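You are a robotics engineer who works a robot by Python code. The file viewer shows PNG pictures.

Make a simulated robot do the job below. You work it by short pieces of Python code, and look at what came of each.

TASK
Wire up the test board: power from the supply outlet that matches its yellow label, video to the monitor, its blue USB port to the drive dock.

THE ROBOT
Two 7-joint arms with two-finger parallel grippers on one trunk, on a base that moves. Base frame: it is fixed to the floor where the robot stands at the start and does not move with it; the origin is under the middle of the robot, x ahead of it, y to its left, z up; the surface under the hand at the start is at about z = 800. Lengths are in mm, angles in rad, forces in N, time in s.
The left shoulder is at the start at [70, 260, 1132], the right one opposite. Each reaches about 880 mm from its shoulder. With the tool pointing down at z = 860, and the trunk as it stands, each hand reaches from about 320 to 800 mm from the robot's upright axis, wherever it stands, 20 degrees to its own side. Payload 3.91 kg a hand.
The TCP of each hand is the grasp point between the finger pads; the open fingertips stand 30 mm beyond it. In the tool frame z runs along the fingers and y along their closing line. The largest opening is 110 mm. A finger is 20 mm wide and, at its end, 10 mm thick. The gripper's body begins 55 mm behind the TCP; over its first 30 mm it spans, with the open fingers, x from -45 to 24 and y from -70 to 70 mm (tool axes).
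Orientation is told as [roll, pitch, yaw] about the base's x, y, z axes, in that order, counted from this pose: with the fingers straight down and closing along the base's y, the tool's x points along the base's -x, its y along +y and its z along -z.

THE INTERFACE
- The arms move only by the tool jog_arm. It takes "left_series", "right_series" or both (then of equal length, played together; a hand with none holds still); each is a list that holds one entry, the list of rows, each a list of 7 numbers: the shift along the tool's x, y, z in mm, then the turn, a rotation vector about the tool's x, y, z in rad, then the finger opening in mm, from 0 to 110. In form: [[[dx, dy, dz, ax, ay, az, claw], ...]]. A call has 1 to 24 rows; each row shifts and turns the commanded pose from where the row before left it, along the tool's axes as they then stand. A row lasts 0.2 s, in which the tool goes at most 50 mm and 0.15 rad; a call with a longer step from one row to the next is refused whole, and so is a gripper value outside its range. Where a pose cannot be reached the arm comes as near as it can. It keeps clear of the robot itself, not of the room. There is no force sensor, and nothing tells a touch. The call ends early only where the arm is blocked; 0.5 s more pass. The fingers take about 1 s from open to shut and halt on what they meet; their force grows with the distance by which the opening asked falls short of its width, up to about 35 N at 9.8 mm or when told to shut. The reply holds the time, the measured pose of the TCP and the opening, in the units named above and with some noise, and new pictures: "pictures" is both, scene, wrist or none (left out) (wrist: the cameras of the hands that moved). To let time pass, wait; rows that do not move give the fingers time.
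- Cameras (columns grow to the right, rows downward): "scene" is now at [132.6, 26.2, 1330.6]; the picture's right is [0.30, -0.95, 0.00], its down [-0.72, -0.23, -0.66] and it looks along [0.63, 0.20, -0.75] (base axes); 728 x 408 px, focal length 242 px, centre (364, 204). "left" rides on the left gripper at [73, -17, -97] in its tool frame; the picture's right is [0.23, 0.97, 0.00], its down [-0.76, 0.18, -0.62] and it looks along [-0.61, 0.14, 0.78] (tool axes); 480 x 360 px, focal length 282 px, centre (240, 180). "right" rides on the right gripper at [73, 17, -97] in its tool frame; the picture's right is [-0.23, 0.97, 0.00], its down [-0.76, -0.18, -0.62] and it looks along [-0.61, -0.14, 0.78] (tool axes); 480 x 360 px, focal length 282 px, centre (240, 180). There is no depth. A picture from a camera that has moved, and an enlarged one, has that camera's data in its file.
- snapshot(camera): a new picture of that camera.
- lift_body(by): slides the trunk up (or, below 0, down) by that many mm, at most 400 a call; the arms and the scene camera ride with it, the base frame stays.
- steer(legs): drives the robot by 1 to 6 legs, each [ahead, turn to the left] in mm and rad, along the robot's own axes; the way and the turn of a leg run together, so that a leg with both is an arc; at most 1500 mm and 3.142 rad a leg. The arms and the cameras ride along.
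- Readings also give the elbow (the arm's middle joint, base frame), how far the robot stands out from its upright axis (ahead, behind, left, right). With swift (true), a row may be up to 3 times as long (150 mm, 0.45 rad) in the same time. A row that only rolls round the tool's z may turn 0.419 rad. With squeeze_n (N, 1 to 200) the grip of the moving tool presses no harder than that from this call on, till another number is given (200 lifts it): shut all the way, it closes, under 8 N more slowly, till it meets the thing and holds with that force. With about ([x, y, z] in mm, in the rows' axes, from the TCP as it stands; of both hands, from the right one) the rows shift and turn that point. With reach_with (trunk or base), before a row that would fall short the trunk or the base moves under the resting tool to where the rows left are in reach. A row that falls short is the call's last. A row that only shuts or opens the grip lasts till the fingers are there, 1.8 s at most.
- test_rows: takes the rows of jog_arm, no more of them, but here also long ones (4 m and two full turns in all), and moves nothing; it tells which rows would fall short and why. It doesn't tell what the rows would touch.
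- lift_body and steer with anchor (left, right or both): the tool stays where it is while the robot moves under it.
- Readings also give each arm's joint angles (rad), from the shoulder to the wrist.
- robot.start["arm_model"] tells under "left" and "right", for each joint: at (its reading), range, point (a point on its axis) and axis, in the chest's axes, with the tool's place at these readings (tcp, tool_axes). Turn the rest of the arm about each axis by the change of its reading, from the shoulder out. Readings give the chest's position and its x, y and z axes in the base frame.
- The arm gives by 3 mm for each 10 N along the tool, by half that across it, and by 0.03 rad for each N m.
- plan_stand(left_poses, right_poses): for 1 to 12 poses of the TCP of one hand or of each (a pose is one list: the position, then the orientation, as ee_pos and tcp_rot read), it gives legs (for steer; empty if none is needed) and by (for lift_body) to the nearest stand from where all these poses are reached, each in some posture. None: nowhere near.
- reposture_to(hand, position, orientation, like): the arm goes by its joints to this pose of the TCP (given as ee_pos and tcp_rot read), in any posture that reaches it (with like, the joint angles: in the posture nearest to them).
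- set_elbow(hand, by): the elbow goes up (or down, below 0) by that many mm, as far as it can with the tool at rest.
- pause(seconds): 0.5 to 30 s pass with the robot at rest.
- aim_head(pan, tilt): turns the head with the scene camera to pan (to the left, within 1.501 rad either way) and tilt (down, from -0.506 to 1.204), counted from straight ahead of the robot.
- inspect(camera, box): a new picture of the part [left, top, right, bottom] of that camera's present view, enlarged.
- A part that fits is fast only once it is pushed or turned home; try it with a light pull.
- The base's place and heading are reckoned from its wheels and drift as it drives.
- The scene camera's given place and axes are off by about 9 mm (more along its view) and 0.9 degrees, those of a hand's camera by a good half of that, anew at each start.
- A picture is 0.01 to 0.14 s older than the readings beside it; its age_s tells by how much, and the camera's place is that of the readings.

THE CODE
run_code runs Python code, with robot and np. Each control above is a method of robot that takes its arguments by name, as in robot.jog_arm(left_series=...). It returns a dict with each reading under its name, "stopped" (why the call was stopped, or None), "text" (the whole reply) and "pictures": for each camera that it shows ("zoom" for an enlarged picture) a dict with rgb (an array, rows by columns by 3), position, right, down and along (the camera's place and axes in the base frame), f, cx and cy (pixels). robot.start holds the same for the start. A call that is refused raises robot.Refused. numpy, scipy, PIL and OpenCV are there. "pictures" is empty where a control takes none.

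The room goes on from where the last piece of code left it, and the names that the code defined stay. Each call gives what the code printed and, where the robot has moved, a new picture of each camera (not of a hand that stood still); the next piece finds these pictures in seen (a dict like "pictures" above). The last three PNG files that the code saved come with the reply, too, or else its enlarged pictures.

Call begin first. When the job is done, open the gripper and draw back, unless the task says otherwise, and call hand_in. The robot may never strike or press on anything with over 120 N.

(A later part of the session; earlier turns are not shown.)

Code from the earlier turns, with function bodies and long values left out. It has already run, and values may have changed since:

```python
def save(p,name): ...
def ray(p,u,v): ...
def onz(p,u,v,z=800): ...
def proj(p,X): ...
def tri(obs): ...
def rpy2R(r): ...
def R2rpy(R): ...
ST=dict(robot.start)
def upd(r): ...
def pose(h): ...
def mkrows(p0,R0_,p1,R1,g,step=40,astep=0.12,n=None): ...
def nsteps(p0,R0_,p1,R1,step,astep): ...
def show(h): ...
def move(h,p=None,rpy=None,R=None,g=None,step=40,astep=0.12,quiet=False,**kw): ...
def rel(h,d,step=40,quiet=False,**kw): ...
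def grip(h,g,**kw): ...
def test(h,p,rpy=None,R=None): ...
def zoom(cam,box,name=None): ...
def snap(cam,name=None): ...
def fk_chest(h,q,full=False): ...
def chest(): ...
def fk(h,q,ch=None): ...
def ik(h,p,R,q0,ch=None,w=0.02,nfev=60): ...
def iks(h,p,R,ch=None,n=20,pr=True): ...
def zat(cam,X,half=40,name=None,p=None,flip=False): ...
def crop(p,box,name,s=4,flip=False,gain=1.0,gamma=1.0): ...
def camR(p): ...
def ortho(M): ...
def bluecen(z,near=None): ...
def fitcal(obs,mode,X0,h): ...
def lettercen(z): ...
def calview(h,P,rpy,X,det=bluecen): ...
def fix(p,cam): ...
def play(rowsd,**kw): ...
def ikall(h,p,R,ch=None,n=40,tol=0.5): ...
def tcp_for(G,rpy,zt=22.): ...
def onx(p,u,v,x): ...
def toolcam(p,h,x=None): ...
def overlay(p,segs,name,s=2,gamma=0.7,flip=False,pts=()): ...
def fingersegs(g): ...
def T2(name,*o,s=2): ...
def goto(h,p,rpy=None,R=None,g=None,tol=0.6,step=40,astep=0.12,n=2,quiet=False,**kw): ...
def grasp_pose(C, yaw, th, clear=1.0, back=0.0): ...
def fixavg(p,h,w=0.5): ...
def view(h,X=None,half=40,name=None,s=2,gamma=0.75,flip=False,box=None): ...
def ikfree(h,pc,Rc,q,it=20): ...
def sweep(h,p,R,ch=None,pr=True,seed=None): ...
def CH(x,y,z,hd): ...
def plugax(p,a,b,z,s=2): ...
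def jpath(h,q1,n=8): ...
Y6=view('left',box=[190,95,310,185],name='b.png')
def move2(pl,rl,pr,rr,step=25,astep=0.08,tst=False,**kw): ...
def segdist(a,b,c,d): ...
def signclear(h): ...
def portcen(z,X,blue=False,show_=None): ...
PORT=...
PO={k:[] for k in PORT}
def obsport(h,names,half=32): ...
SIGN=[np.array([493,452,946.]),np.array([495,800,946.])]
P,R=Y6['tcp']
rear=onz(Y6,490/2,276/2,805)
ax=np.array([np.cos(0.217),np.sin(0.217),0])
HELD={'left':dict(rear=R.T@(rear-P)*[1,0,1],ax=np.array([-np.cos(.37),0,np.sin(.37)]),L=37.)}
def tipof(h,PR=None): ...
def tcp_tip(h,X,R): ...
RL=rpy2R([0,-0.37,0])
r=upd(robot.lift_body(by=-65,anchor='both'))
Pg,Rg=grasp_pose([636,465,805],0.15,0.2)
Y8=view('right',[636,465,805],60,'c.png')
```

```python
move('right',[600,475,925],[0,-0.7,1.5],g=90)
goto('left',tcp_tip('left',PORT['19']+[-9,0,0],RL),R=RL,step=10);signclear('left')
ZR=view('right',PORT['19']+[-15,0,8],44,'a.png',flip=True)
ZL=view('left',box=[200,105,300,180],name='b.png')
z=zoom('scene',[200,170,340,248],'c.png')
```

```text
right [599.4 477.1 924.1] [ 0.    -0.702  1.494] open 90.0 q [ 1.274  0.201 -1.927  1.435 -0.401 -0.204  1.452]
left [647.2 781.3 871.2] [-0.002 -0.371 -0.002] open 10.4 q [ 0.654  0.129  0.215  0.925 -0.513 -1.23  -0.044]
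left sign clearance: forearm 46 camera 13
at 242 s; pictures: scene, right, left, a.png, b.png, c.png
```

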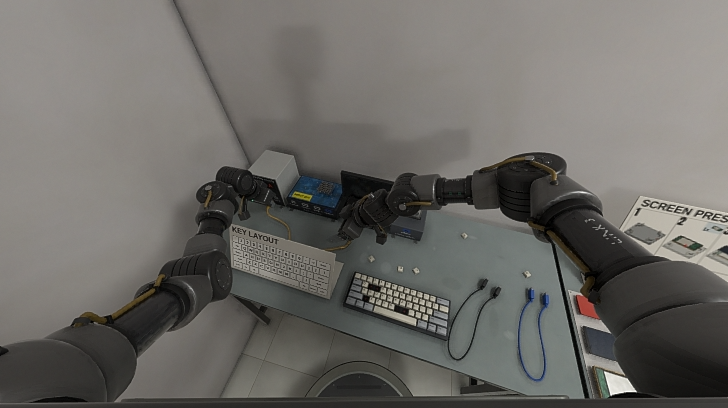

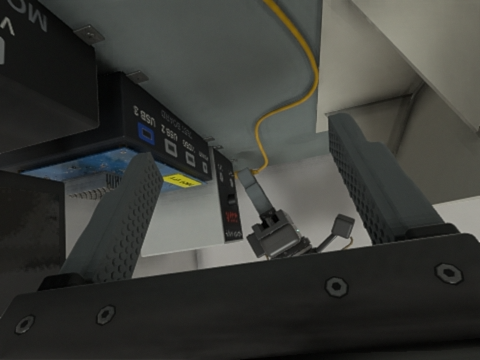

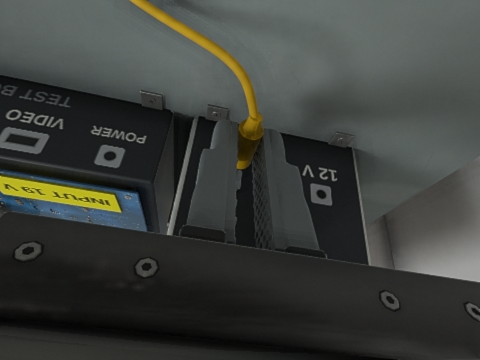

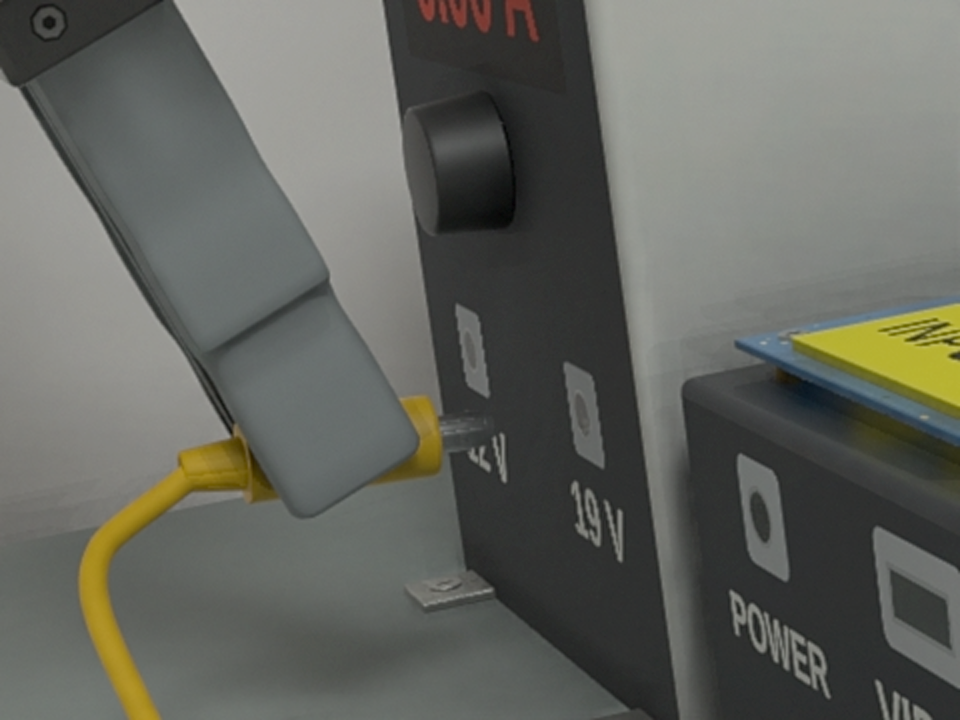

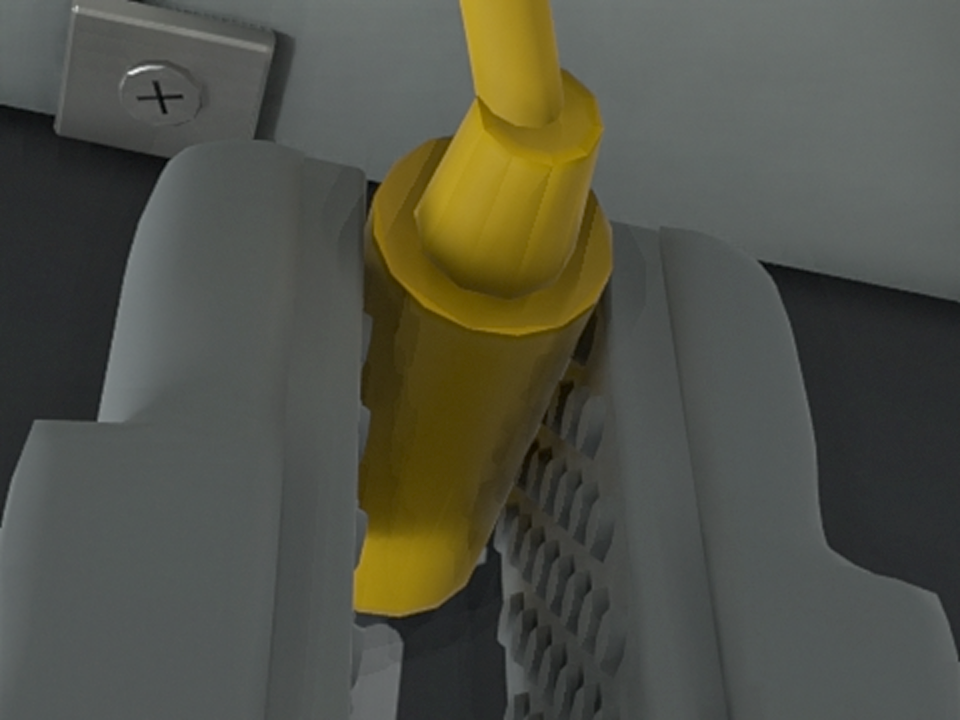

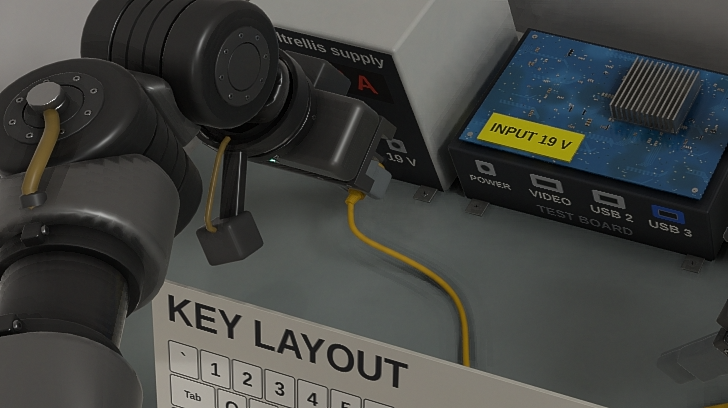

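```python
def cylsegs(rear,ax,r,l0,l1,col=(255,0,0),n=20):
    ax=ax/np.linalg.norm(ax);e1=np.cross([0,0,1],ax);e1/=np.linalg.norm(e1);e2=np.cross(ax,e1);S=[]
    for l in(l0,l1):
        pts=[rear+ax*l+r*(np.cos(t)*e1+np.sin(t)*e2) for t in np.linspace(0,2*np.pi,n+1)]
        S+=[(a,b,col) for a,b in zip(pts[:-1],pts[1:])]
    return S
def roundplug(rear,ax): return cylsegs(rear,ax,6,0,28)+cylsegs(rear,ax,2.75,28,35.5,(255,0,255))+[(rear,rear+ax*48,(0,0,255))]
def heldnow(h,PR): P,R=PR;return P+R@HELD[h]['rear'],R@HELD[h]['ax']
rear,ax=heldnow('left',ZL['tcp'])
overlay(ZL,roundplug(rear,ax),'a.png',pts=[PORT['19']])
overlay(ZR,roundplug(rear,ax),'b.png',flip=True,pts=[PORT['19'],PORT['12'],PORT['pow']])
print(rear,ax,rear+37*ax)
obsport('left',['pow','12','vid'])
```

```text
[645.517 781.106 845.102] [ 1.    -0.003  0.001] [682.516 781.013 845.14 ]
pow [692.7   708.26  845.307] area 210
12 [692.6   839.068 845.036] area 172
vid not found
at 242 s; pictures: a.png, b.png
```

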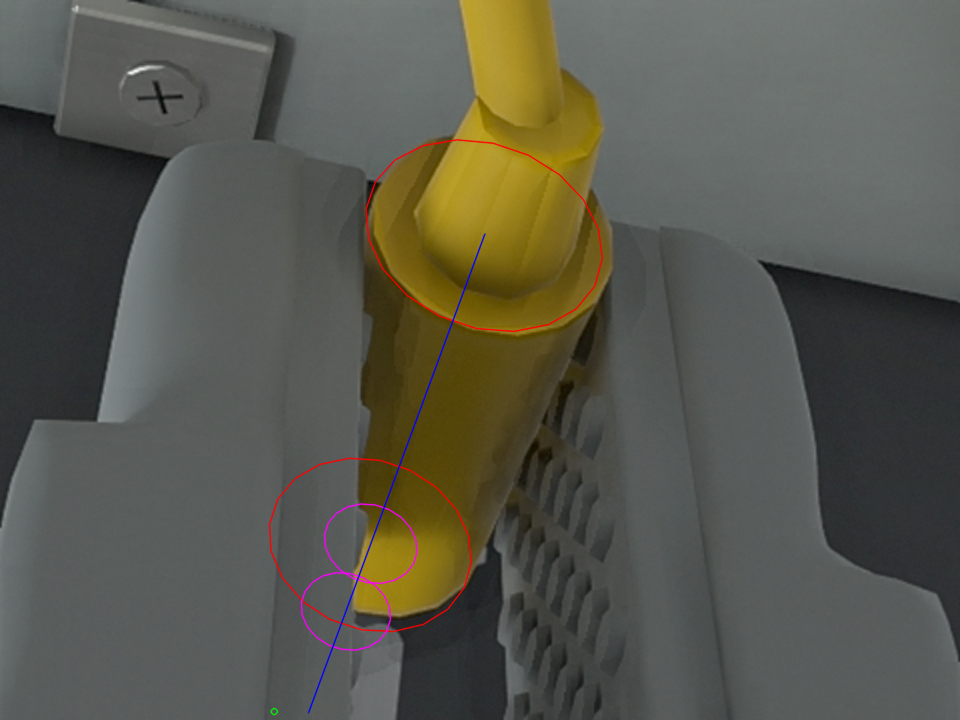

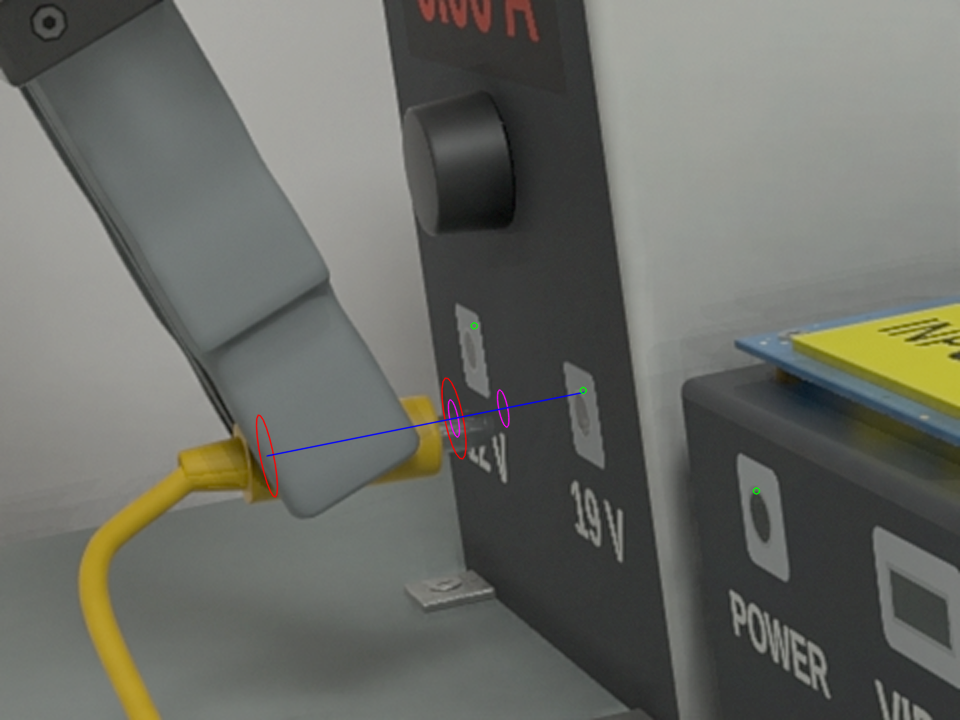

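```python
def unflip(uv,s=2): return (480-uv[0]/s,360-uv[1]/s)
def align(p,X,u,v):
    # shift the camera across the ray so that X falls on (u,v)
    o,d=ray(p,u,v);w=np.array(X,float)-o;e=w-d*(w@d);q=dict(p);q['position']=o+e;q['shift']=e;return q
def shifted(p,e): q=dict(p);q['position']=p['position']+e;q['shift']=e;return q
ZRa=align(ZR,PORT['19'],*unflip((584,415)))
e=np.mean([PORT[n]-onx(*PO[n][-1],PORT[n][0]) for n in('pow','12')],0);print(e,ZRa['shift'])
ZLa=shifted(ZL,e)
A,r1=tri([(ZLa,492/2,235/2),(ZRa,*unflip((243,462)))]);B,r2=tri([(ZLa,378/2,530/2),(ZRa,*unflip((432,436)))])
ax=(B-A)/np.linalg.norm(B-A)
print(A,B,np.linalg.norm(B-A),ax,r1,r2);print('tip-port',A+37.5*ax-PORT['19'])
P,R=ZL['tcp'];print('in tool',R.T@(A-e-P),R.T@ax)
for n in('19','pow','12'):print(n,[onx(*o,692.7)[1].round(2) for o in PO[n]])
```

```text
[ 0.    -1.014  1.029] [0.579 0.697 3.459]
[642.279 779.862 848.905] [670.175 779.877 847.267] 27.94406893227296 [ 0.998  0.001 -0.059] [array([ 0.096, -0.734]), array([-0.123,  0.211])] [array([ 0.18 , -1.546]), array([-0.25 ,  0.558])]
tip-port [-12.985   1.183   0.707]
in tool [13.115 -0.241 20.009] [-0.909  0.003  0.417]
19 [np.float64(778.8), np.float64(779.02)]
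pow [np.float64(707.13), np.float64(707.1), np.float64(708.26)]
12 [np.float64(838.8), np.float64(839.12), np.float64(838.14), np.float64(839.12)]
at 242 s; pictures: none, as the robot has not moved
```

```python
PORT['19'][1]=778.5
HELD['left']=dict(rear=R.T@(A-e-P),ax=R.T@ax,L=37.5)
RL=rpy2R([0,-0.43,0])
goto('left',tcp_tip('left',PORT['19']-e+[-3,0,0],RL),R=RL,step=6);signclear('left')
def chk19():
    global ZR,ZL,e
    obsport('left',['pow','12'])
    e=np.mean([PORT[n]-onx(*PO[n][-1],PORT[n][0]) for n in('pow','12')],0)
    PR=PO['12'][-1][0]['tcp'];rear,ax=heldnow('left',PR);rear=rear+e
    print('left view: tip-port',rear+37.5*ax-PORT['19'],'ax',ax,'sep',onx(*PO['12'][-1],692.7)[1]-onx(*PO['pow'][-1],692.7)[1])
    ZR=view('right',PORT['19']+[-15,0,0],24)
    c=portcen(ZR,PORT['19']+[0,0,-3]);print(c)
    if c: ZR=align(ZR,PORT['19'],c[0],c[1])
    overlay(ZR,roundplug(rear,ax),'b.png',flip=True,pts=[PORT['19']],gamma=0.6);overlay(ZR,[],'a.png',flip=True,gamma=0.6)
chk19()
```

```text
left [655.7 780.3 869.7] [ 0.001 -0.431  0.   ] open 10.4 q [ 0.644  0.127  0.216  0.925 -0.504 -1.162 -0.052]
left sign clearance: forearm 41 camera 19
pow [692.7   708.873 845.755] area 214
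12 [692.6   839.215 845.494] area 176
left view: tip-port [-3.489 -0.204  0.55 ] ax [1.    0.003 0.   ] sep 130.3963277338588
None
at 244 s; pictures: scene, left, b.png, a.png
```

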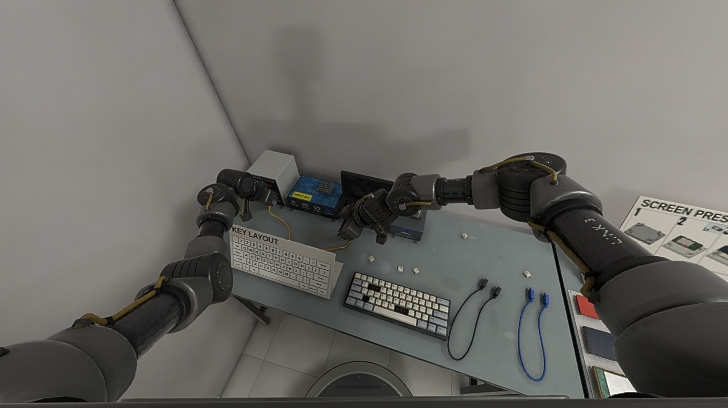

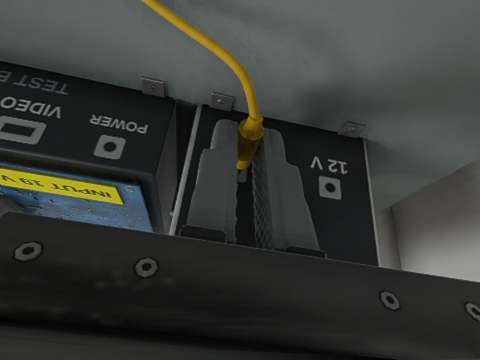

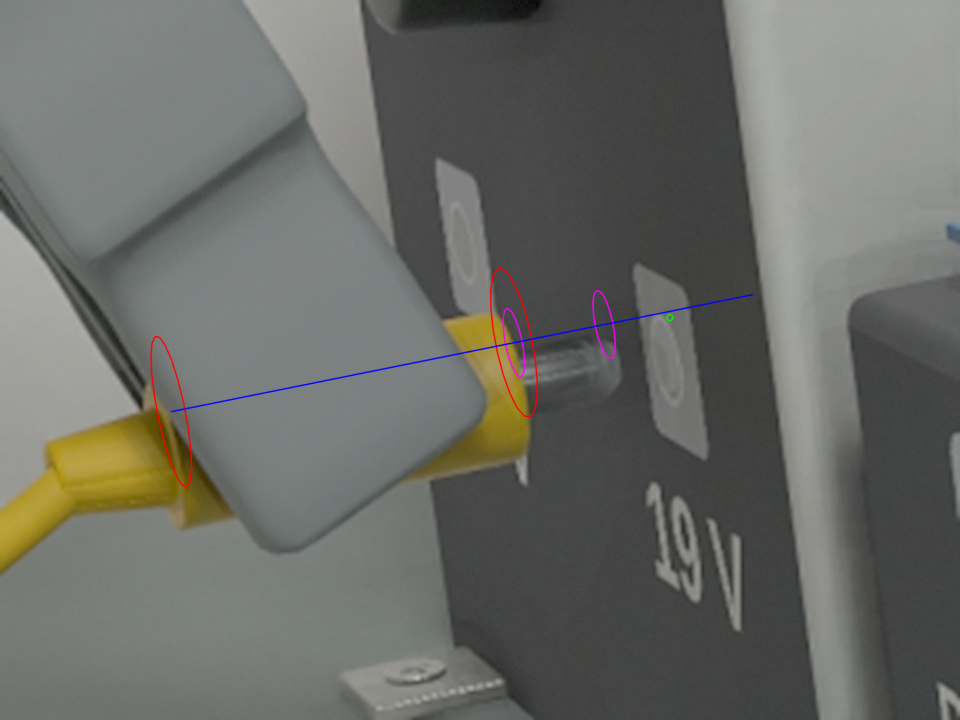

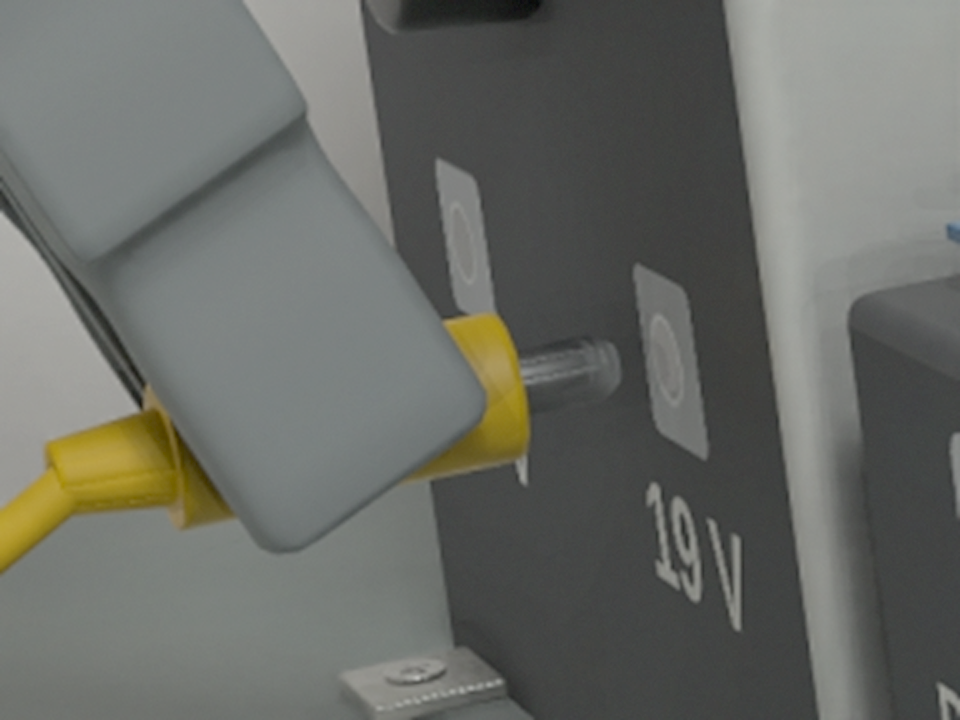

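```python
rel('left',[8.5,0.1,-0.4],step=2)
chk19()
```

```text
left [661.6 780.1 870. ] [-0.005 -0.422 -0.003] open 10.4 q [ 0.675  0.131  0.199  0.867 -0.487 -1.145 -0.065]
pow [692.7   708.462 846.075] area 215
12 [692.6   839.25  845.635] area 177
left view: tip-port [ 2.542 -0.012  0.431] ax [ 1.    -0.002 -0.008] sep 130.8441174790894
None
at 245 s; pictures: scene, left, b.png, a.png
```

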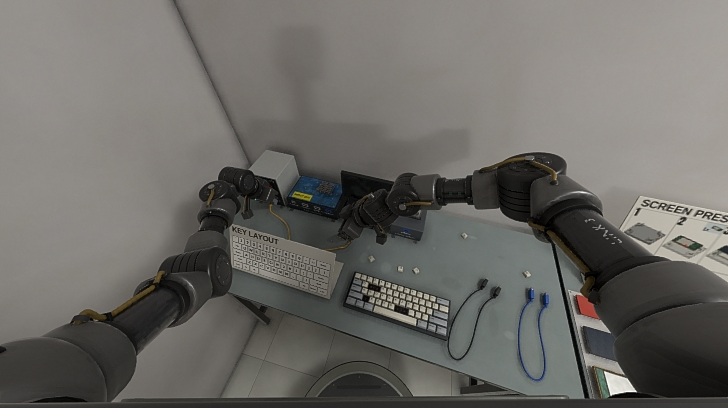

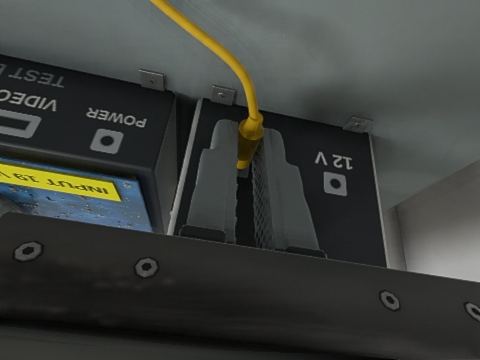

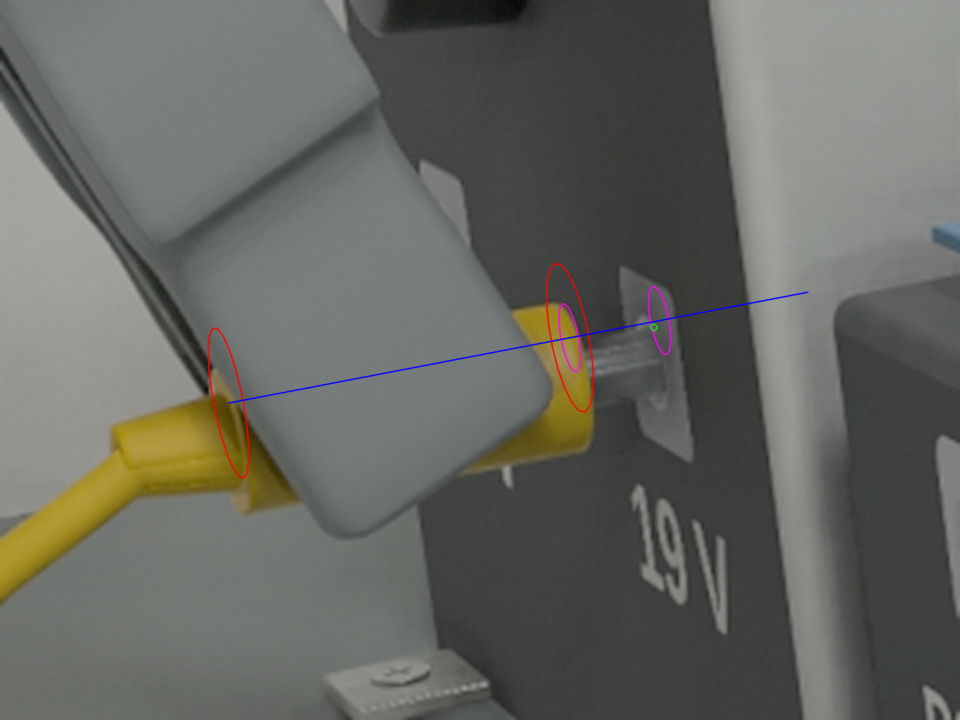

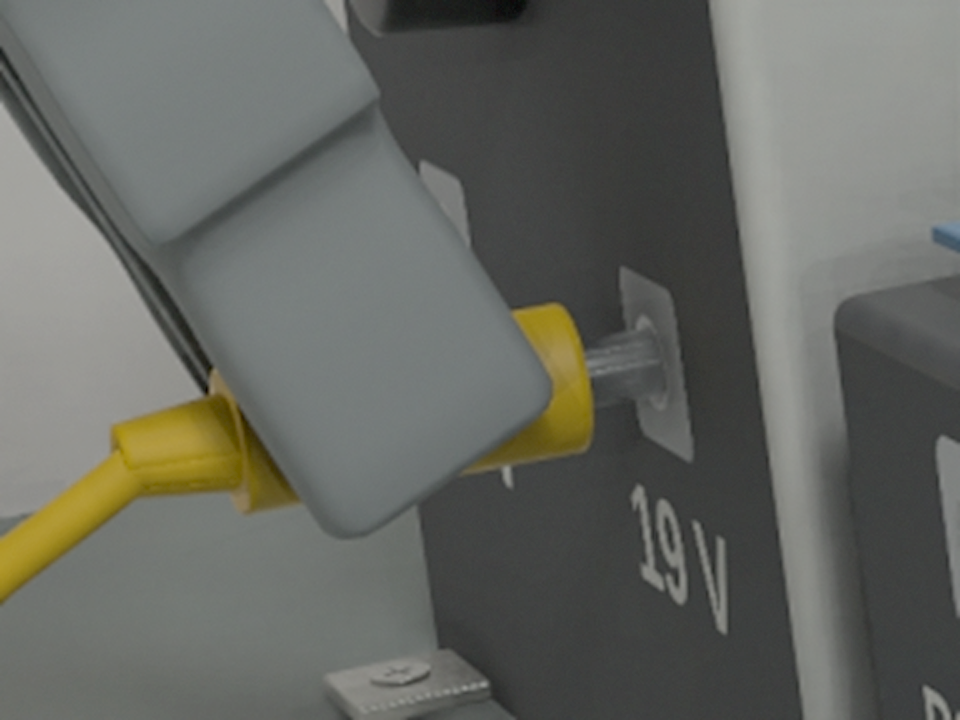

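```python
def side(X,name,half=24,h='right',gamma=0.6):
    z=view(h,X,half,name,flip=True,gamma=gamma);return z
rel('left',[4,0,0],step=2)
z=side(PORT['19']+[-15,0,0],'a.png')
```

```text
left [663.8 780.1 870.5] [-0.005 -0.421 -0.003] open 10.4 q [ 0.686  0.131  0.192  0.845 -0.476 -1.138 -0.068]
at 246 s; pictures: scene, a.png
```

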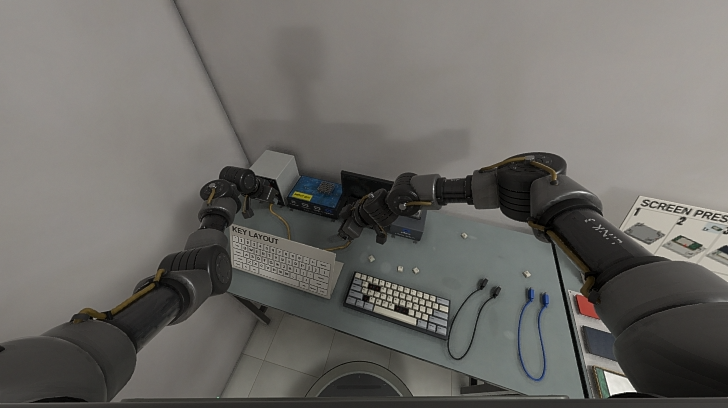

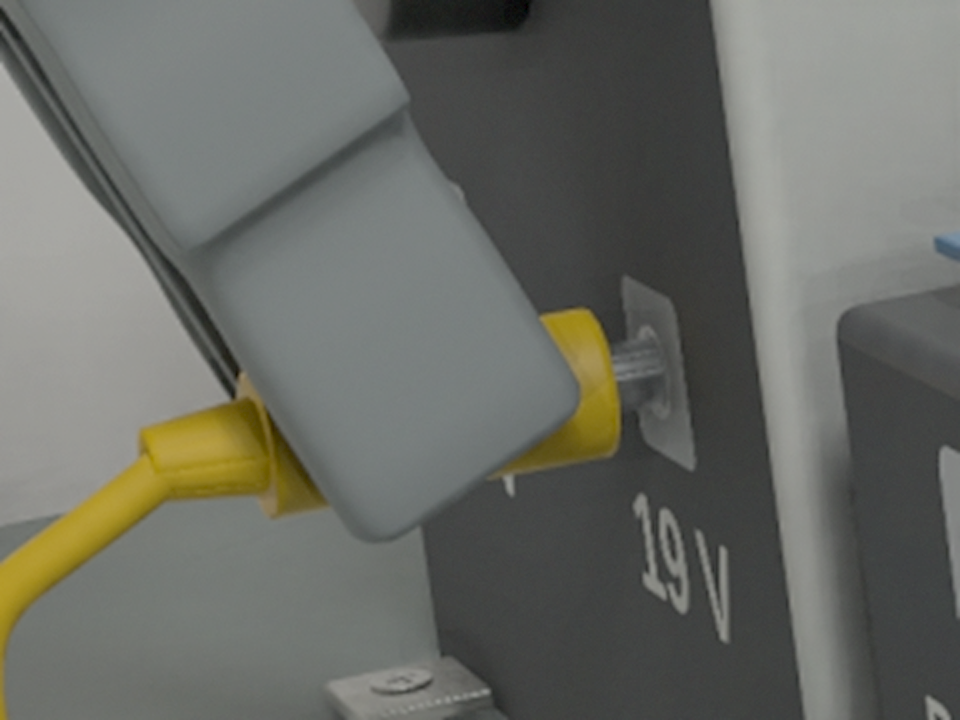

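```python
rel('left',[3,0,0],step=1.5)
z=side(PORT['19']+[-15,0,0],'a.png')
rel('left',[2.5,0,0],step=1.5)
z=side(PORT['19']+[-15,0,0],'b.png')
```

```text
left [664.6 781.2 870.4] [-0.004 -0.417 -0.004] open 10.4 q [ 0.696  0.133  0.183  0.827 -0.469 -1.134 -0.072]
left [668.2 779.2 870.6] [-0.004 -0.42  -0.003] open 10.4 q [ 0.705  0.133  0.178  0.81  -0.461 -1.119 -0.075]
at 247 s; pictures: scene, left, a.png, b.png
```

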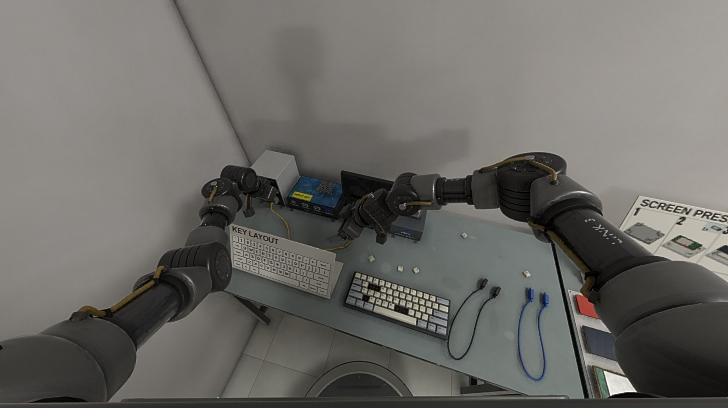

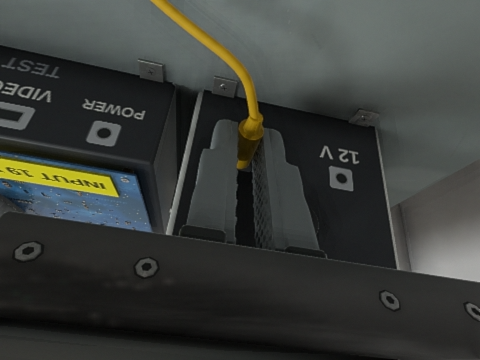

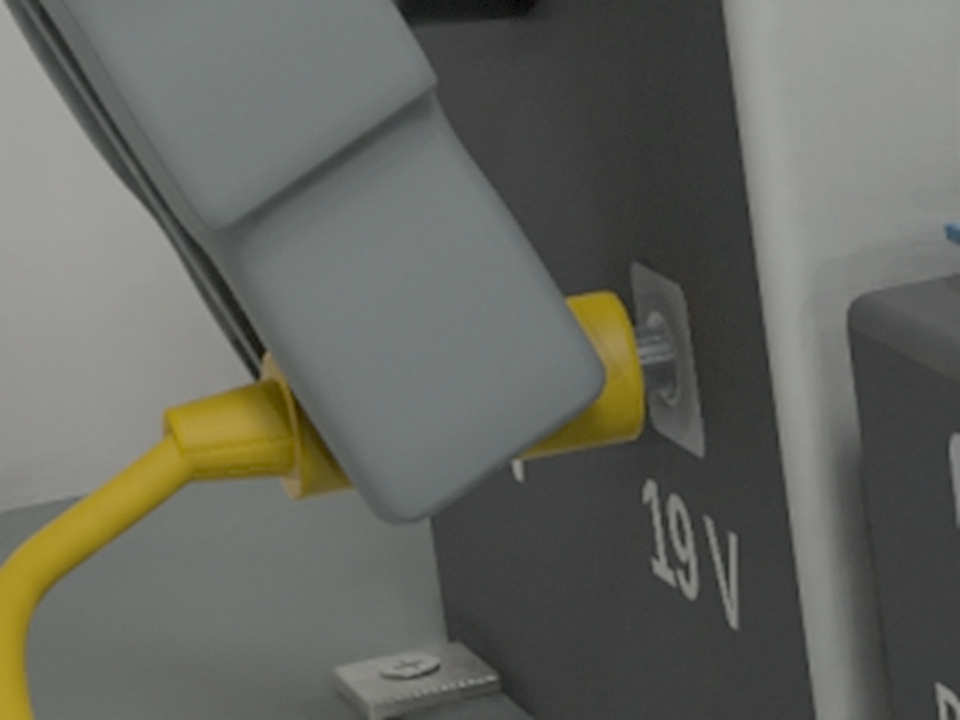

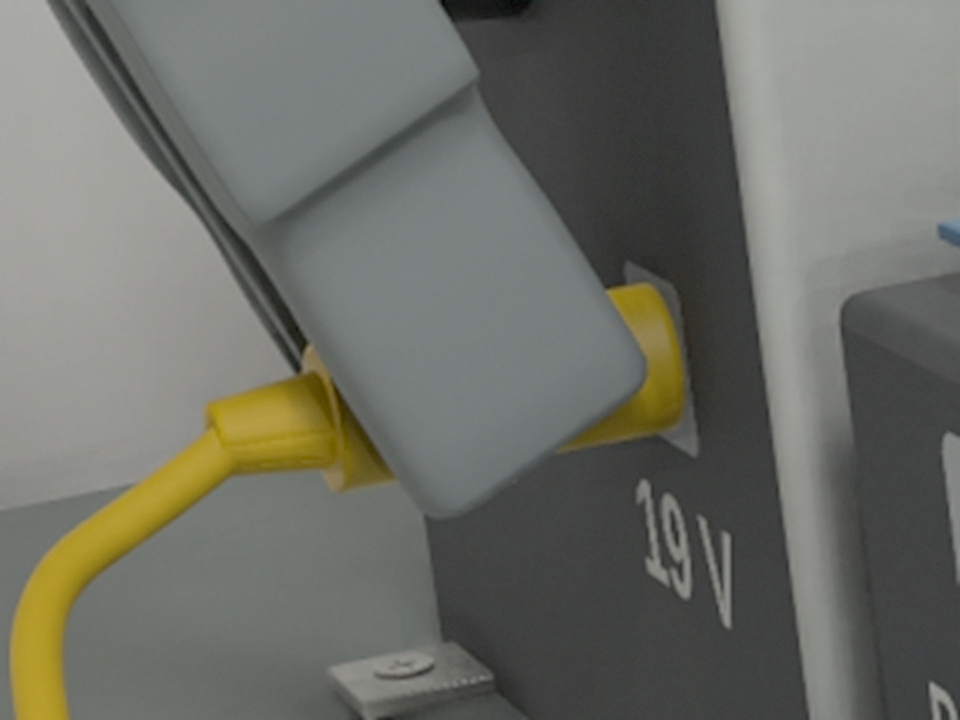

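```python
rel('left',[1.5,0,0],step=1.5)
z=side(PORT['19']+[-15,0,0],'a.png')
rel('left',[-6.5,0,0],step=2)
z=side(PORT['19']+[-15,0,0],'b.png')
rel('left',[-1.5,0,0],step=1.5)
z=side(PORT['19']+[-15,0,0],'c.png')
```

```text
left [668.2 779.2 870.7] [-0.004 -0.419  0.   ] open 10.4 q [ 0.709  0.133  0.175  0.803 -0.456 -1.117 -0.077]
left [668.1 779.3 870.5] [-0.004 -0.424 -0.005] open 10.4 q [ 0.691  0.131  0.19   0.841 -0.475 -1.129 -0.07 ]
left [668.  779.3 870.4] [-0.004 -0.428 -0.005] open 10.4 q [ 0.688  0.131  0.192  0.845 -0.476 -1.126 -0.07 ]
at 249 s; pictures: scene, a.png, b.png, c.png
```

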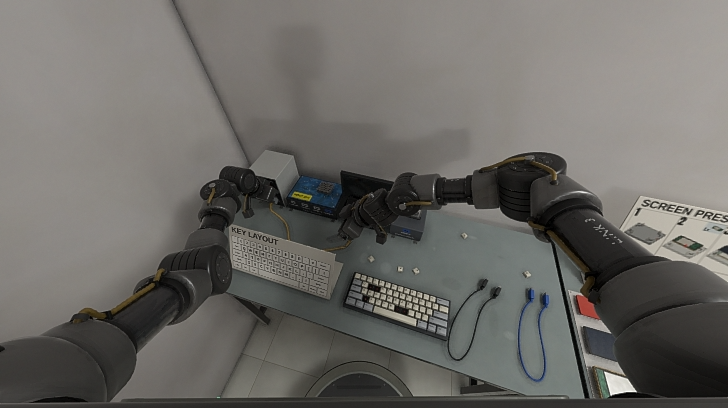

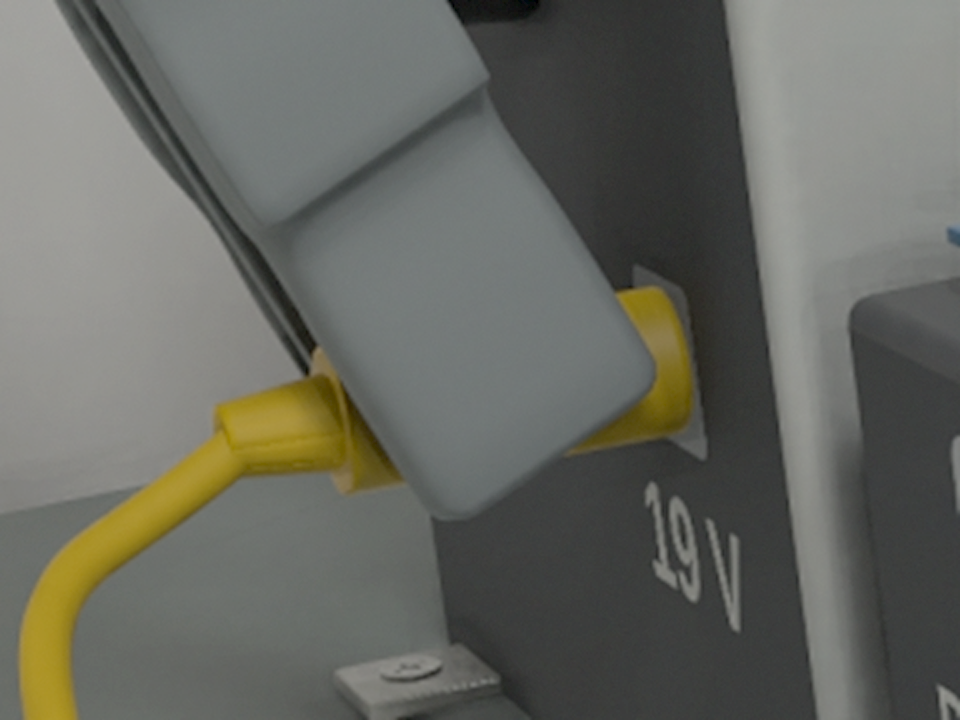

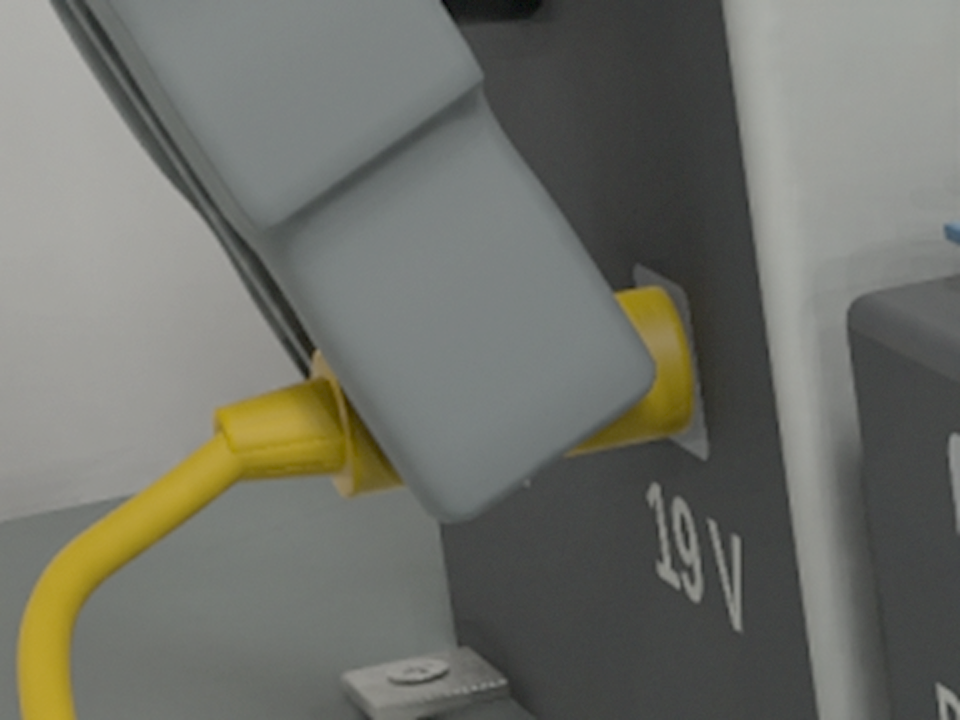

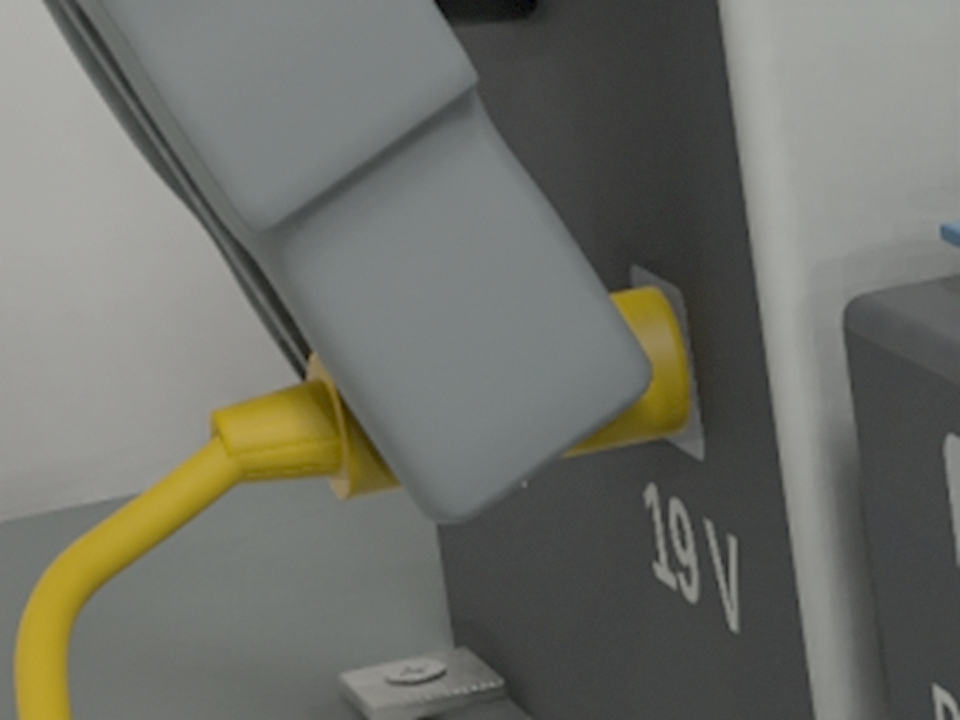

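```python
rel('left',[1.5,0,0],step=1.5)
grip('left',17)
rel('left',[-8,0,18],step=6)
z=side(PORT['19']+[-15,0,10],'a.png',36)
rel('left',[-3,-25,5],step=10);signclear('left')
rel('left',[0,-40,50],step=15);signclear('left')
z=side(PORT['19']+[-15,0,0],'b.png')
z=view('left',PORT['19']+[-12,0,0],50,'c.png',flip=True)
```

```text
left [668.  779.3 870.4] [-0.003 -0.429 -0.004] open 10.4 q [ 0.693  0.131  0.187  0.836 -0.473 -1.122 -0.072]
left [667.4 779.7 870.5] [-0.003 -0.429 -0.004] open 17.7 q [ 0.691  0.131  0.188  0.84  -0.475 -1.127 -0.07 ]
left [660.2 781.9 888.2] [-0.003 -0.429 -0.004] open 17.7 q [ 0.665  0.122  0.236  0.946 -0.531 -1.21  -0.042]
left [656.7 753.3 893.5] [-0.003 -0.429 -0.004] open 17.7 q [ 0.614  0.077  0.23   1.068 -0.546 -1.274  0.   ]
left sign clearance: forearm 56 camera 21
left [659.2 715.7 944.3] [-0.003 -0.429 -0.004] open 17.7 q [ 0.607 -0.014  0.262  1.262 -0.592 -1.464  0.052]
left sign clearance: forearm 87 camera 55
at 255 s; pictures: scene, left, a.png, b.png, c.png
```

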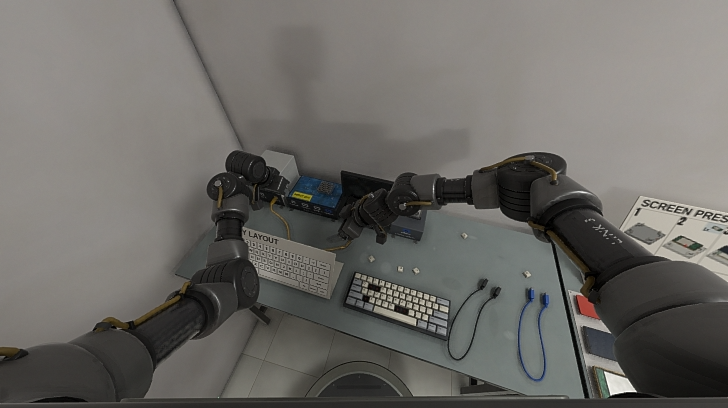

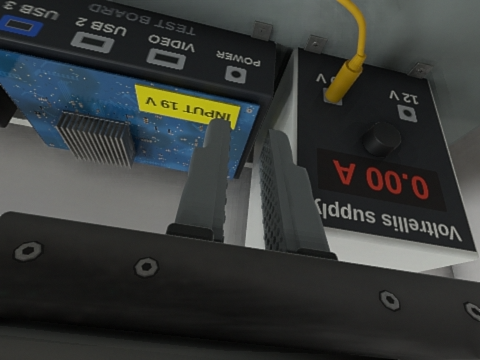

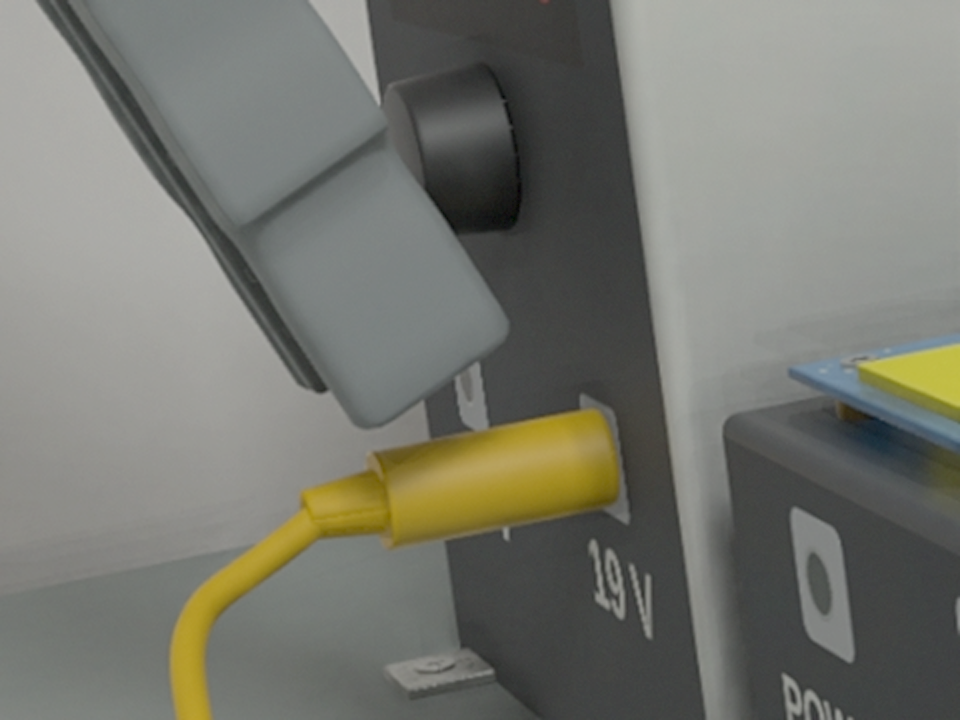

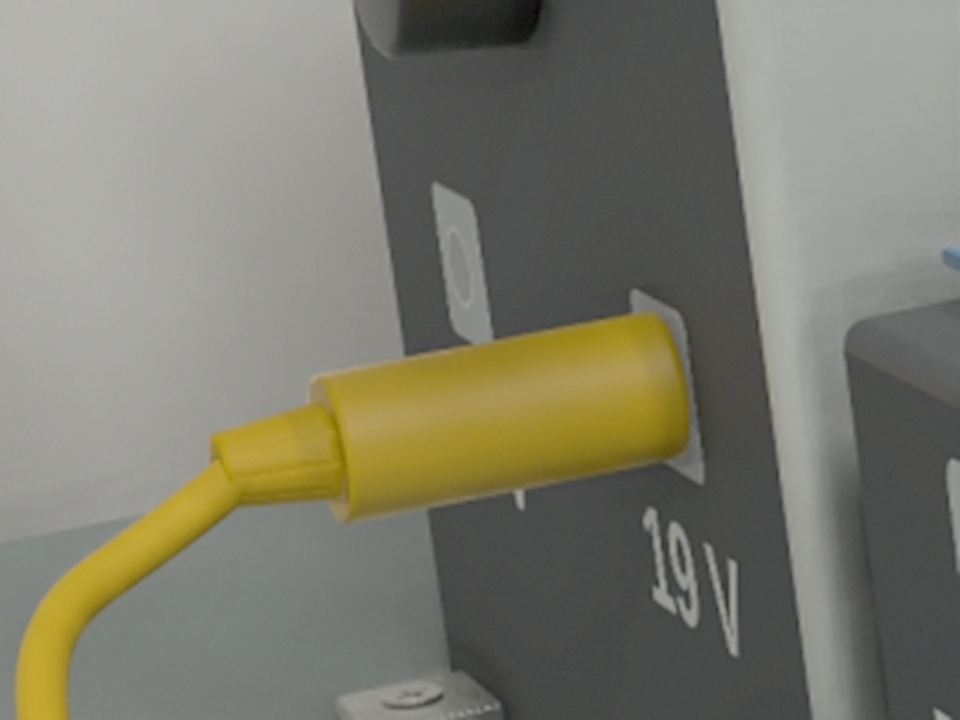

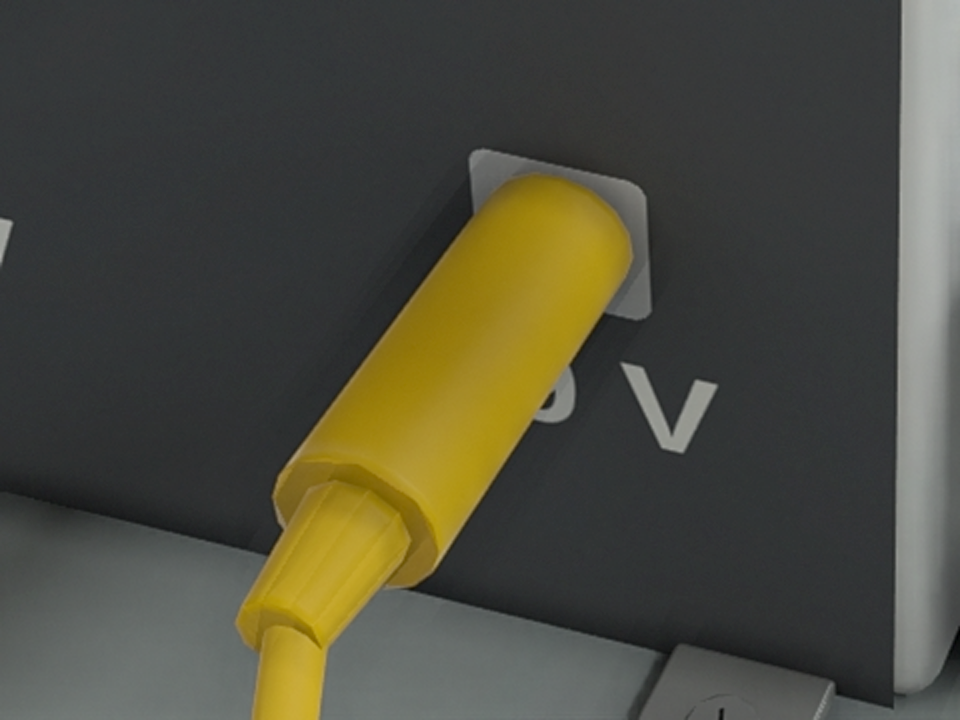

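```python
C2,yaw2=plugax(Y8,(432,220),(456,500),805)
move('right',[600,330,960],[0,-0.6,1.4]);move('right',[590,170,980],[0,-0.5,1.2],g=60)
def clr(h,q,ch):
    c,C=ch;p,R,pts,axs=fk_chest(h,q,True);pts=c+pts@C.T
    return min(segdist(pts[3],pts[4],*SIGN),segdist(pts[4],pts[5],*SIGN))-55
def options(h,P,R,ch=None,k=5):
    ch=ch or chest()
    for s in sweep(h,P,R,ch,pr=False):
        for o in s[::k]: print('  ',o[0].round(2),'m %.2f'%o[1],'elbow',o[2].round(),'sign %.0f'%clr(h,o[0],ch))
        print()
Pg,Rg=grasp_pose(C2,yaw2,0.2,0.7)
for zc in(1354,1420):
    print(zc);options('left',Pg,Rg,CH(89,258,zc,0.307),8)
```

```text
centre [636.859 461.777 805.   ] len 28.7 yaw 0.151
right [600.  333.8 963.1] [-0.003 -0.598  1.403] open 90.0 q [ 1.382  0.534 -1.958  1.85  -0.517 -0.344  1.56 ]
right [590.3 168.  976.1] [ 0.002 -0.511  1.2  ] open 60.0 q [ 1.443  0.932 -2.035  2.129 -0.567 -0.422  1.593]
1354
   [ 0.5  -0.37 -0.31  0.96  0.8  -1.27 -0.52] m 0.03 elbow [ 304.  447. 1061.] sign 39
   [ 0.47 -0.24 -0.44  1.07  0.36 -1.39 -0.01] m 0.16 elbow [ 289.  487. 1042.] sign 17
   [ 0.5  -0.16 -0.46  1.09 -0.15 -1.41  0.48] m 0.24 elbow [ 291.  518. 1041.] sign 18
   [ 0.59 -0.1  -0.52  1.01 -0.64 -1.34  0.99] m 0.30 elbow [ 312.  547. 1056.] sign 31
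   [ 0.74 -0.04 -0.76  0.89 -0.98 -1.12  1.48] m 0.36 elbow [ 347.  575. 1092.] sign 61
   [ 0.95 -0.01 -1.25  0.84 -1.08 -0.73  1.92] m 0.38 elbow [ 385.  591. 1142.] sign 69
   [ 1.13 -0.03 -1.74  0.88 -1.01 -0.38  2.26] m 0.37 elbow [ 412.  589. 1187.] sign 69
   [ 1.29 -0.11 -2.21  0.96 -0.81 -0.08  2.61] m 0.29 elbow [ 434.  571. 1233.] sign 69

1420
   [ 0.52 -0.36 -0.2   0.71  0.5  -1.05 -0.28] m 0.04 elbow [ 312.  455. 1131.] sign 50
   [ 0.52 -0.23 -0.42  0.79  0.1  -1.16  0.23] m 0.17 elbow [ 302.  496. 1116.] sign 37
   [ 0.6  -0.13 -0.6   0.75 -0.34 -1.11  0.76] m 0.27 elbow [ 317.  533. 1126.] sign 47
   [ 0.74 -0.09 -0.89  0.63 -0.67 -0.92  1.25] m 0.31 elbow [ 349.  553. 1157.] sign 68
   [ 0.91 -0.12 -1.37  0.51 -0.84 -0.56  1.72] m 0.29 elbow [ 383.  546. 1196.] sign 69
   [ 1.02 -0.17 -1.86  0.51 -0.84 -0.22  2.11] m 0.24 elbow [ 399.  533. 1219.] sign 69
   [ 1.12 -0.22 -2.33  0.61 -0.7   0.05  2.52] m 0.19 elbow [ 412.  525. 1241.] sign 69
at 257 s; pictures: scene, right
```

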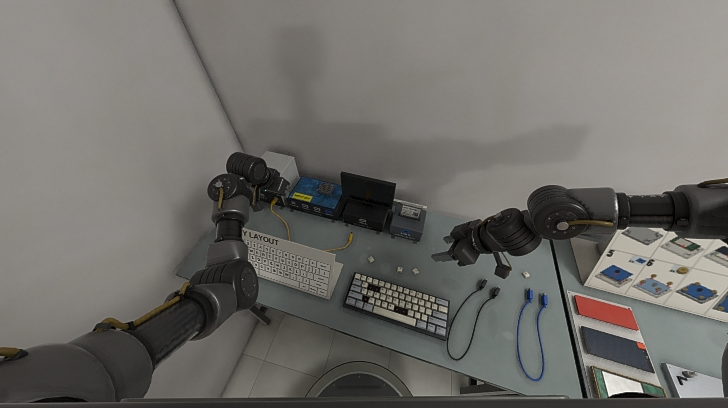

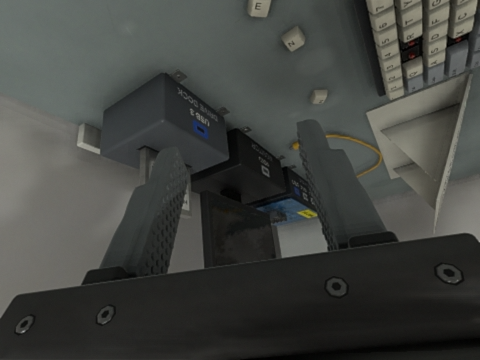

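```python
r=upd(robot.lift_body(by=55,anchor='both'));print(r['stopped'],ST['chest position'])
move('left',[645,600,935],[0,-0.3,0.05],g=22)
r=upd(robot.set_elbow(hand='left',by=130));show('left');print(ST['left_elbow'],ST['stands out'])
goto('left',Pg+[0,0,50],R=Rg);signclear('left');print(ST['left_elbow'])
Y9=view('left',C2,50,'a.png')
```

```text
None [89.9, 258.6, 1405.7]
left [642.6 601.5 935.2] [ 0.004 -0.296  0.055] open 22.4 q [ 0.494 -0.054 -0.105  1.269 -0.351 -1.464  0.225]
left [642.3 601.6 935.7] [ 0.003 -0.298  0.057] open 22.4 q [ 1.004  0.314 -1.204  1.096 -1.108 -0.642  1.777]
[354.3, 707.5, 1219.1] [659.0, 284.0, 431.0, 616.0]
left [631.5 461.2 880.6] [ 0.004 -0.197  0.15 ] open 22.4 q [ 0.939 -0.003 -1.243  0.834 -1.075 -0.744  1.902]
left sign clearance: forearm 103 camera 24
[386.6, 587.6, 1195.7]
at 265 s; pictures: scene, left, a.png
```

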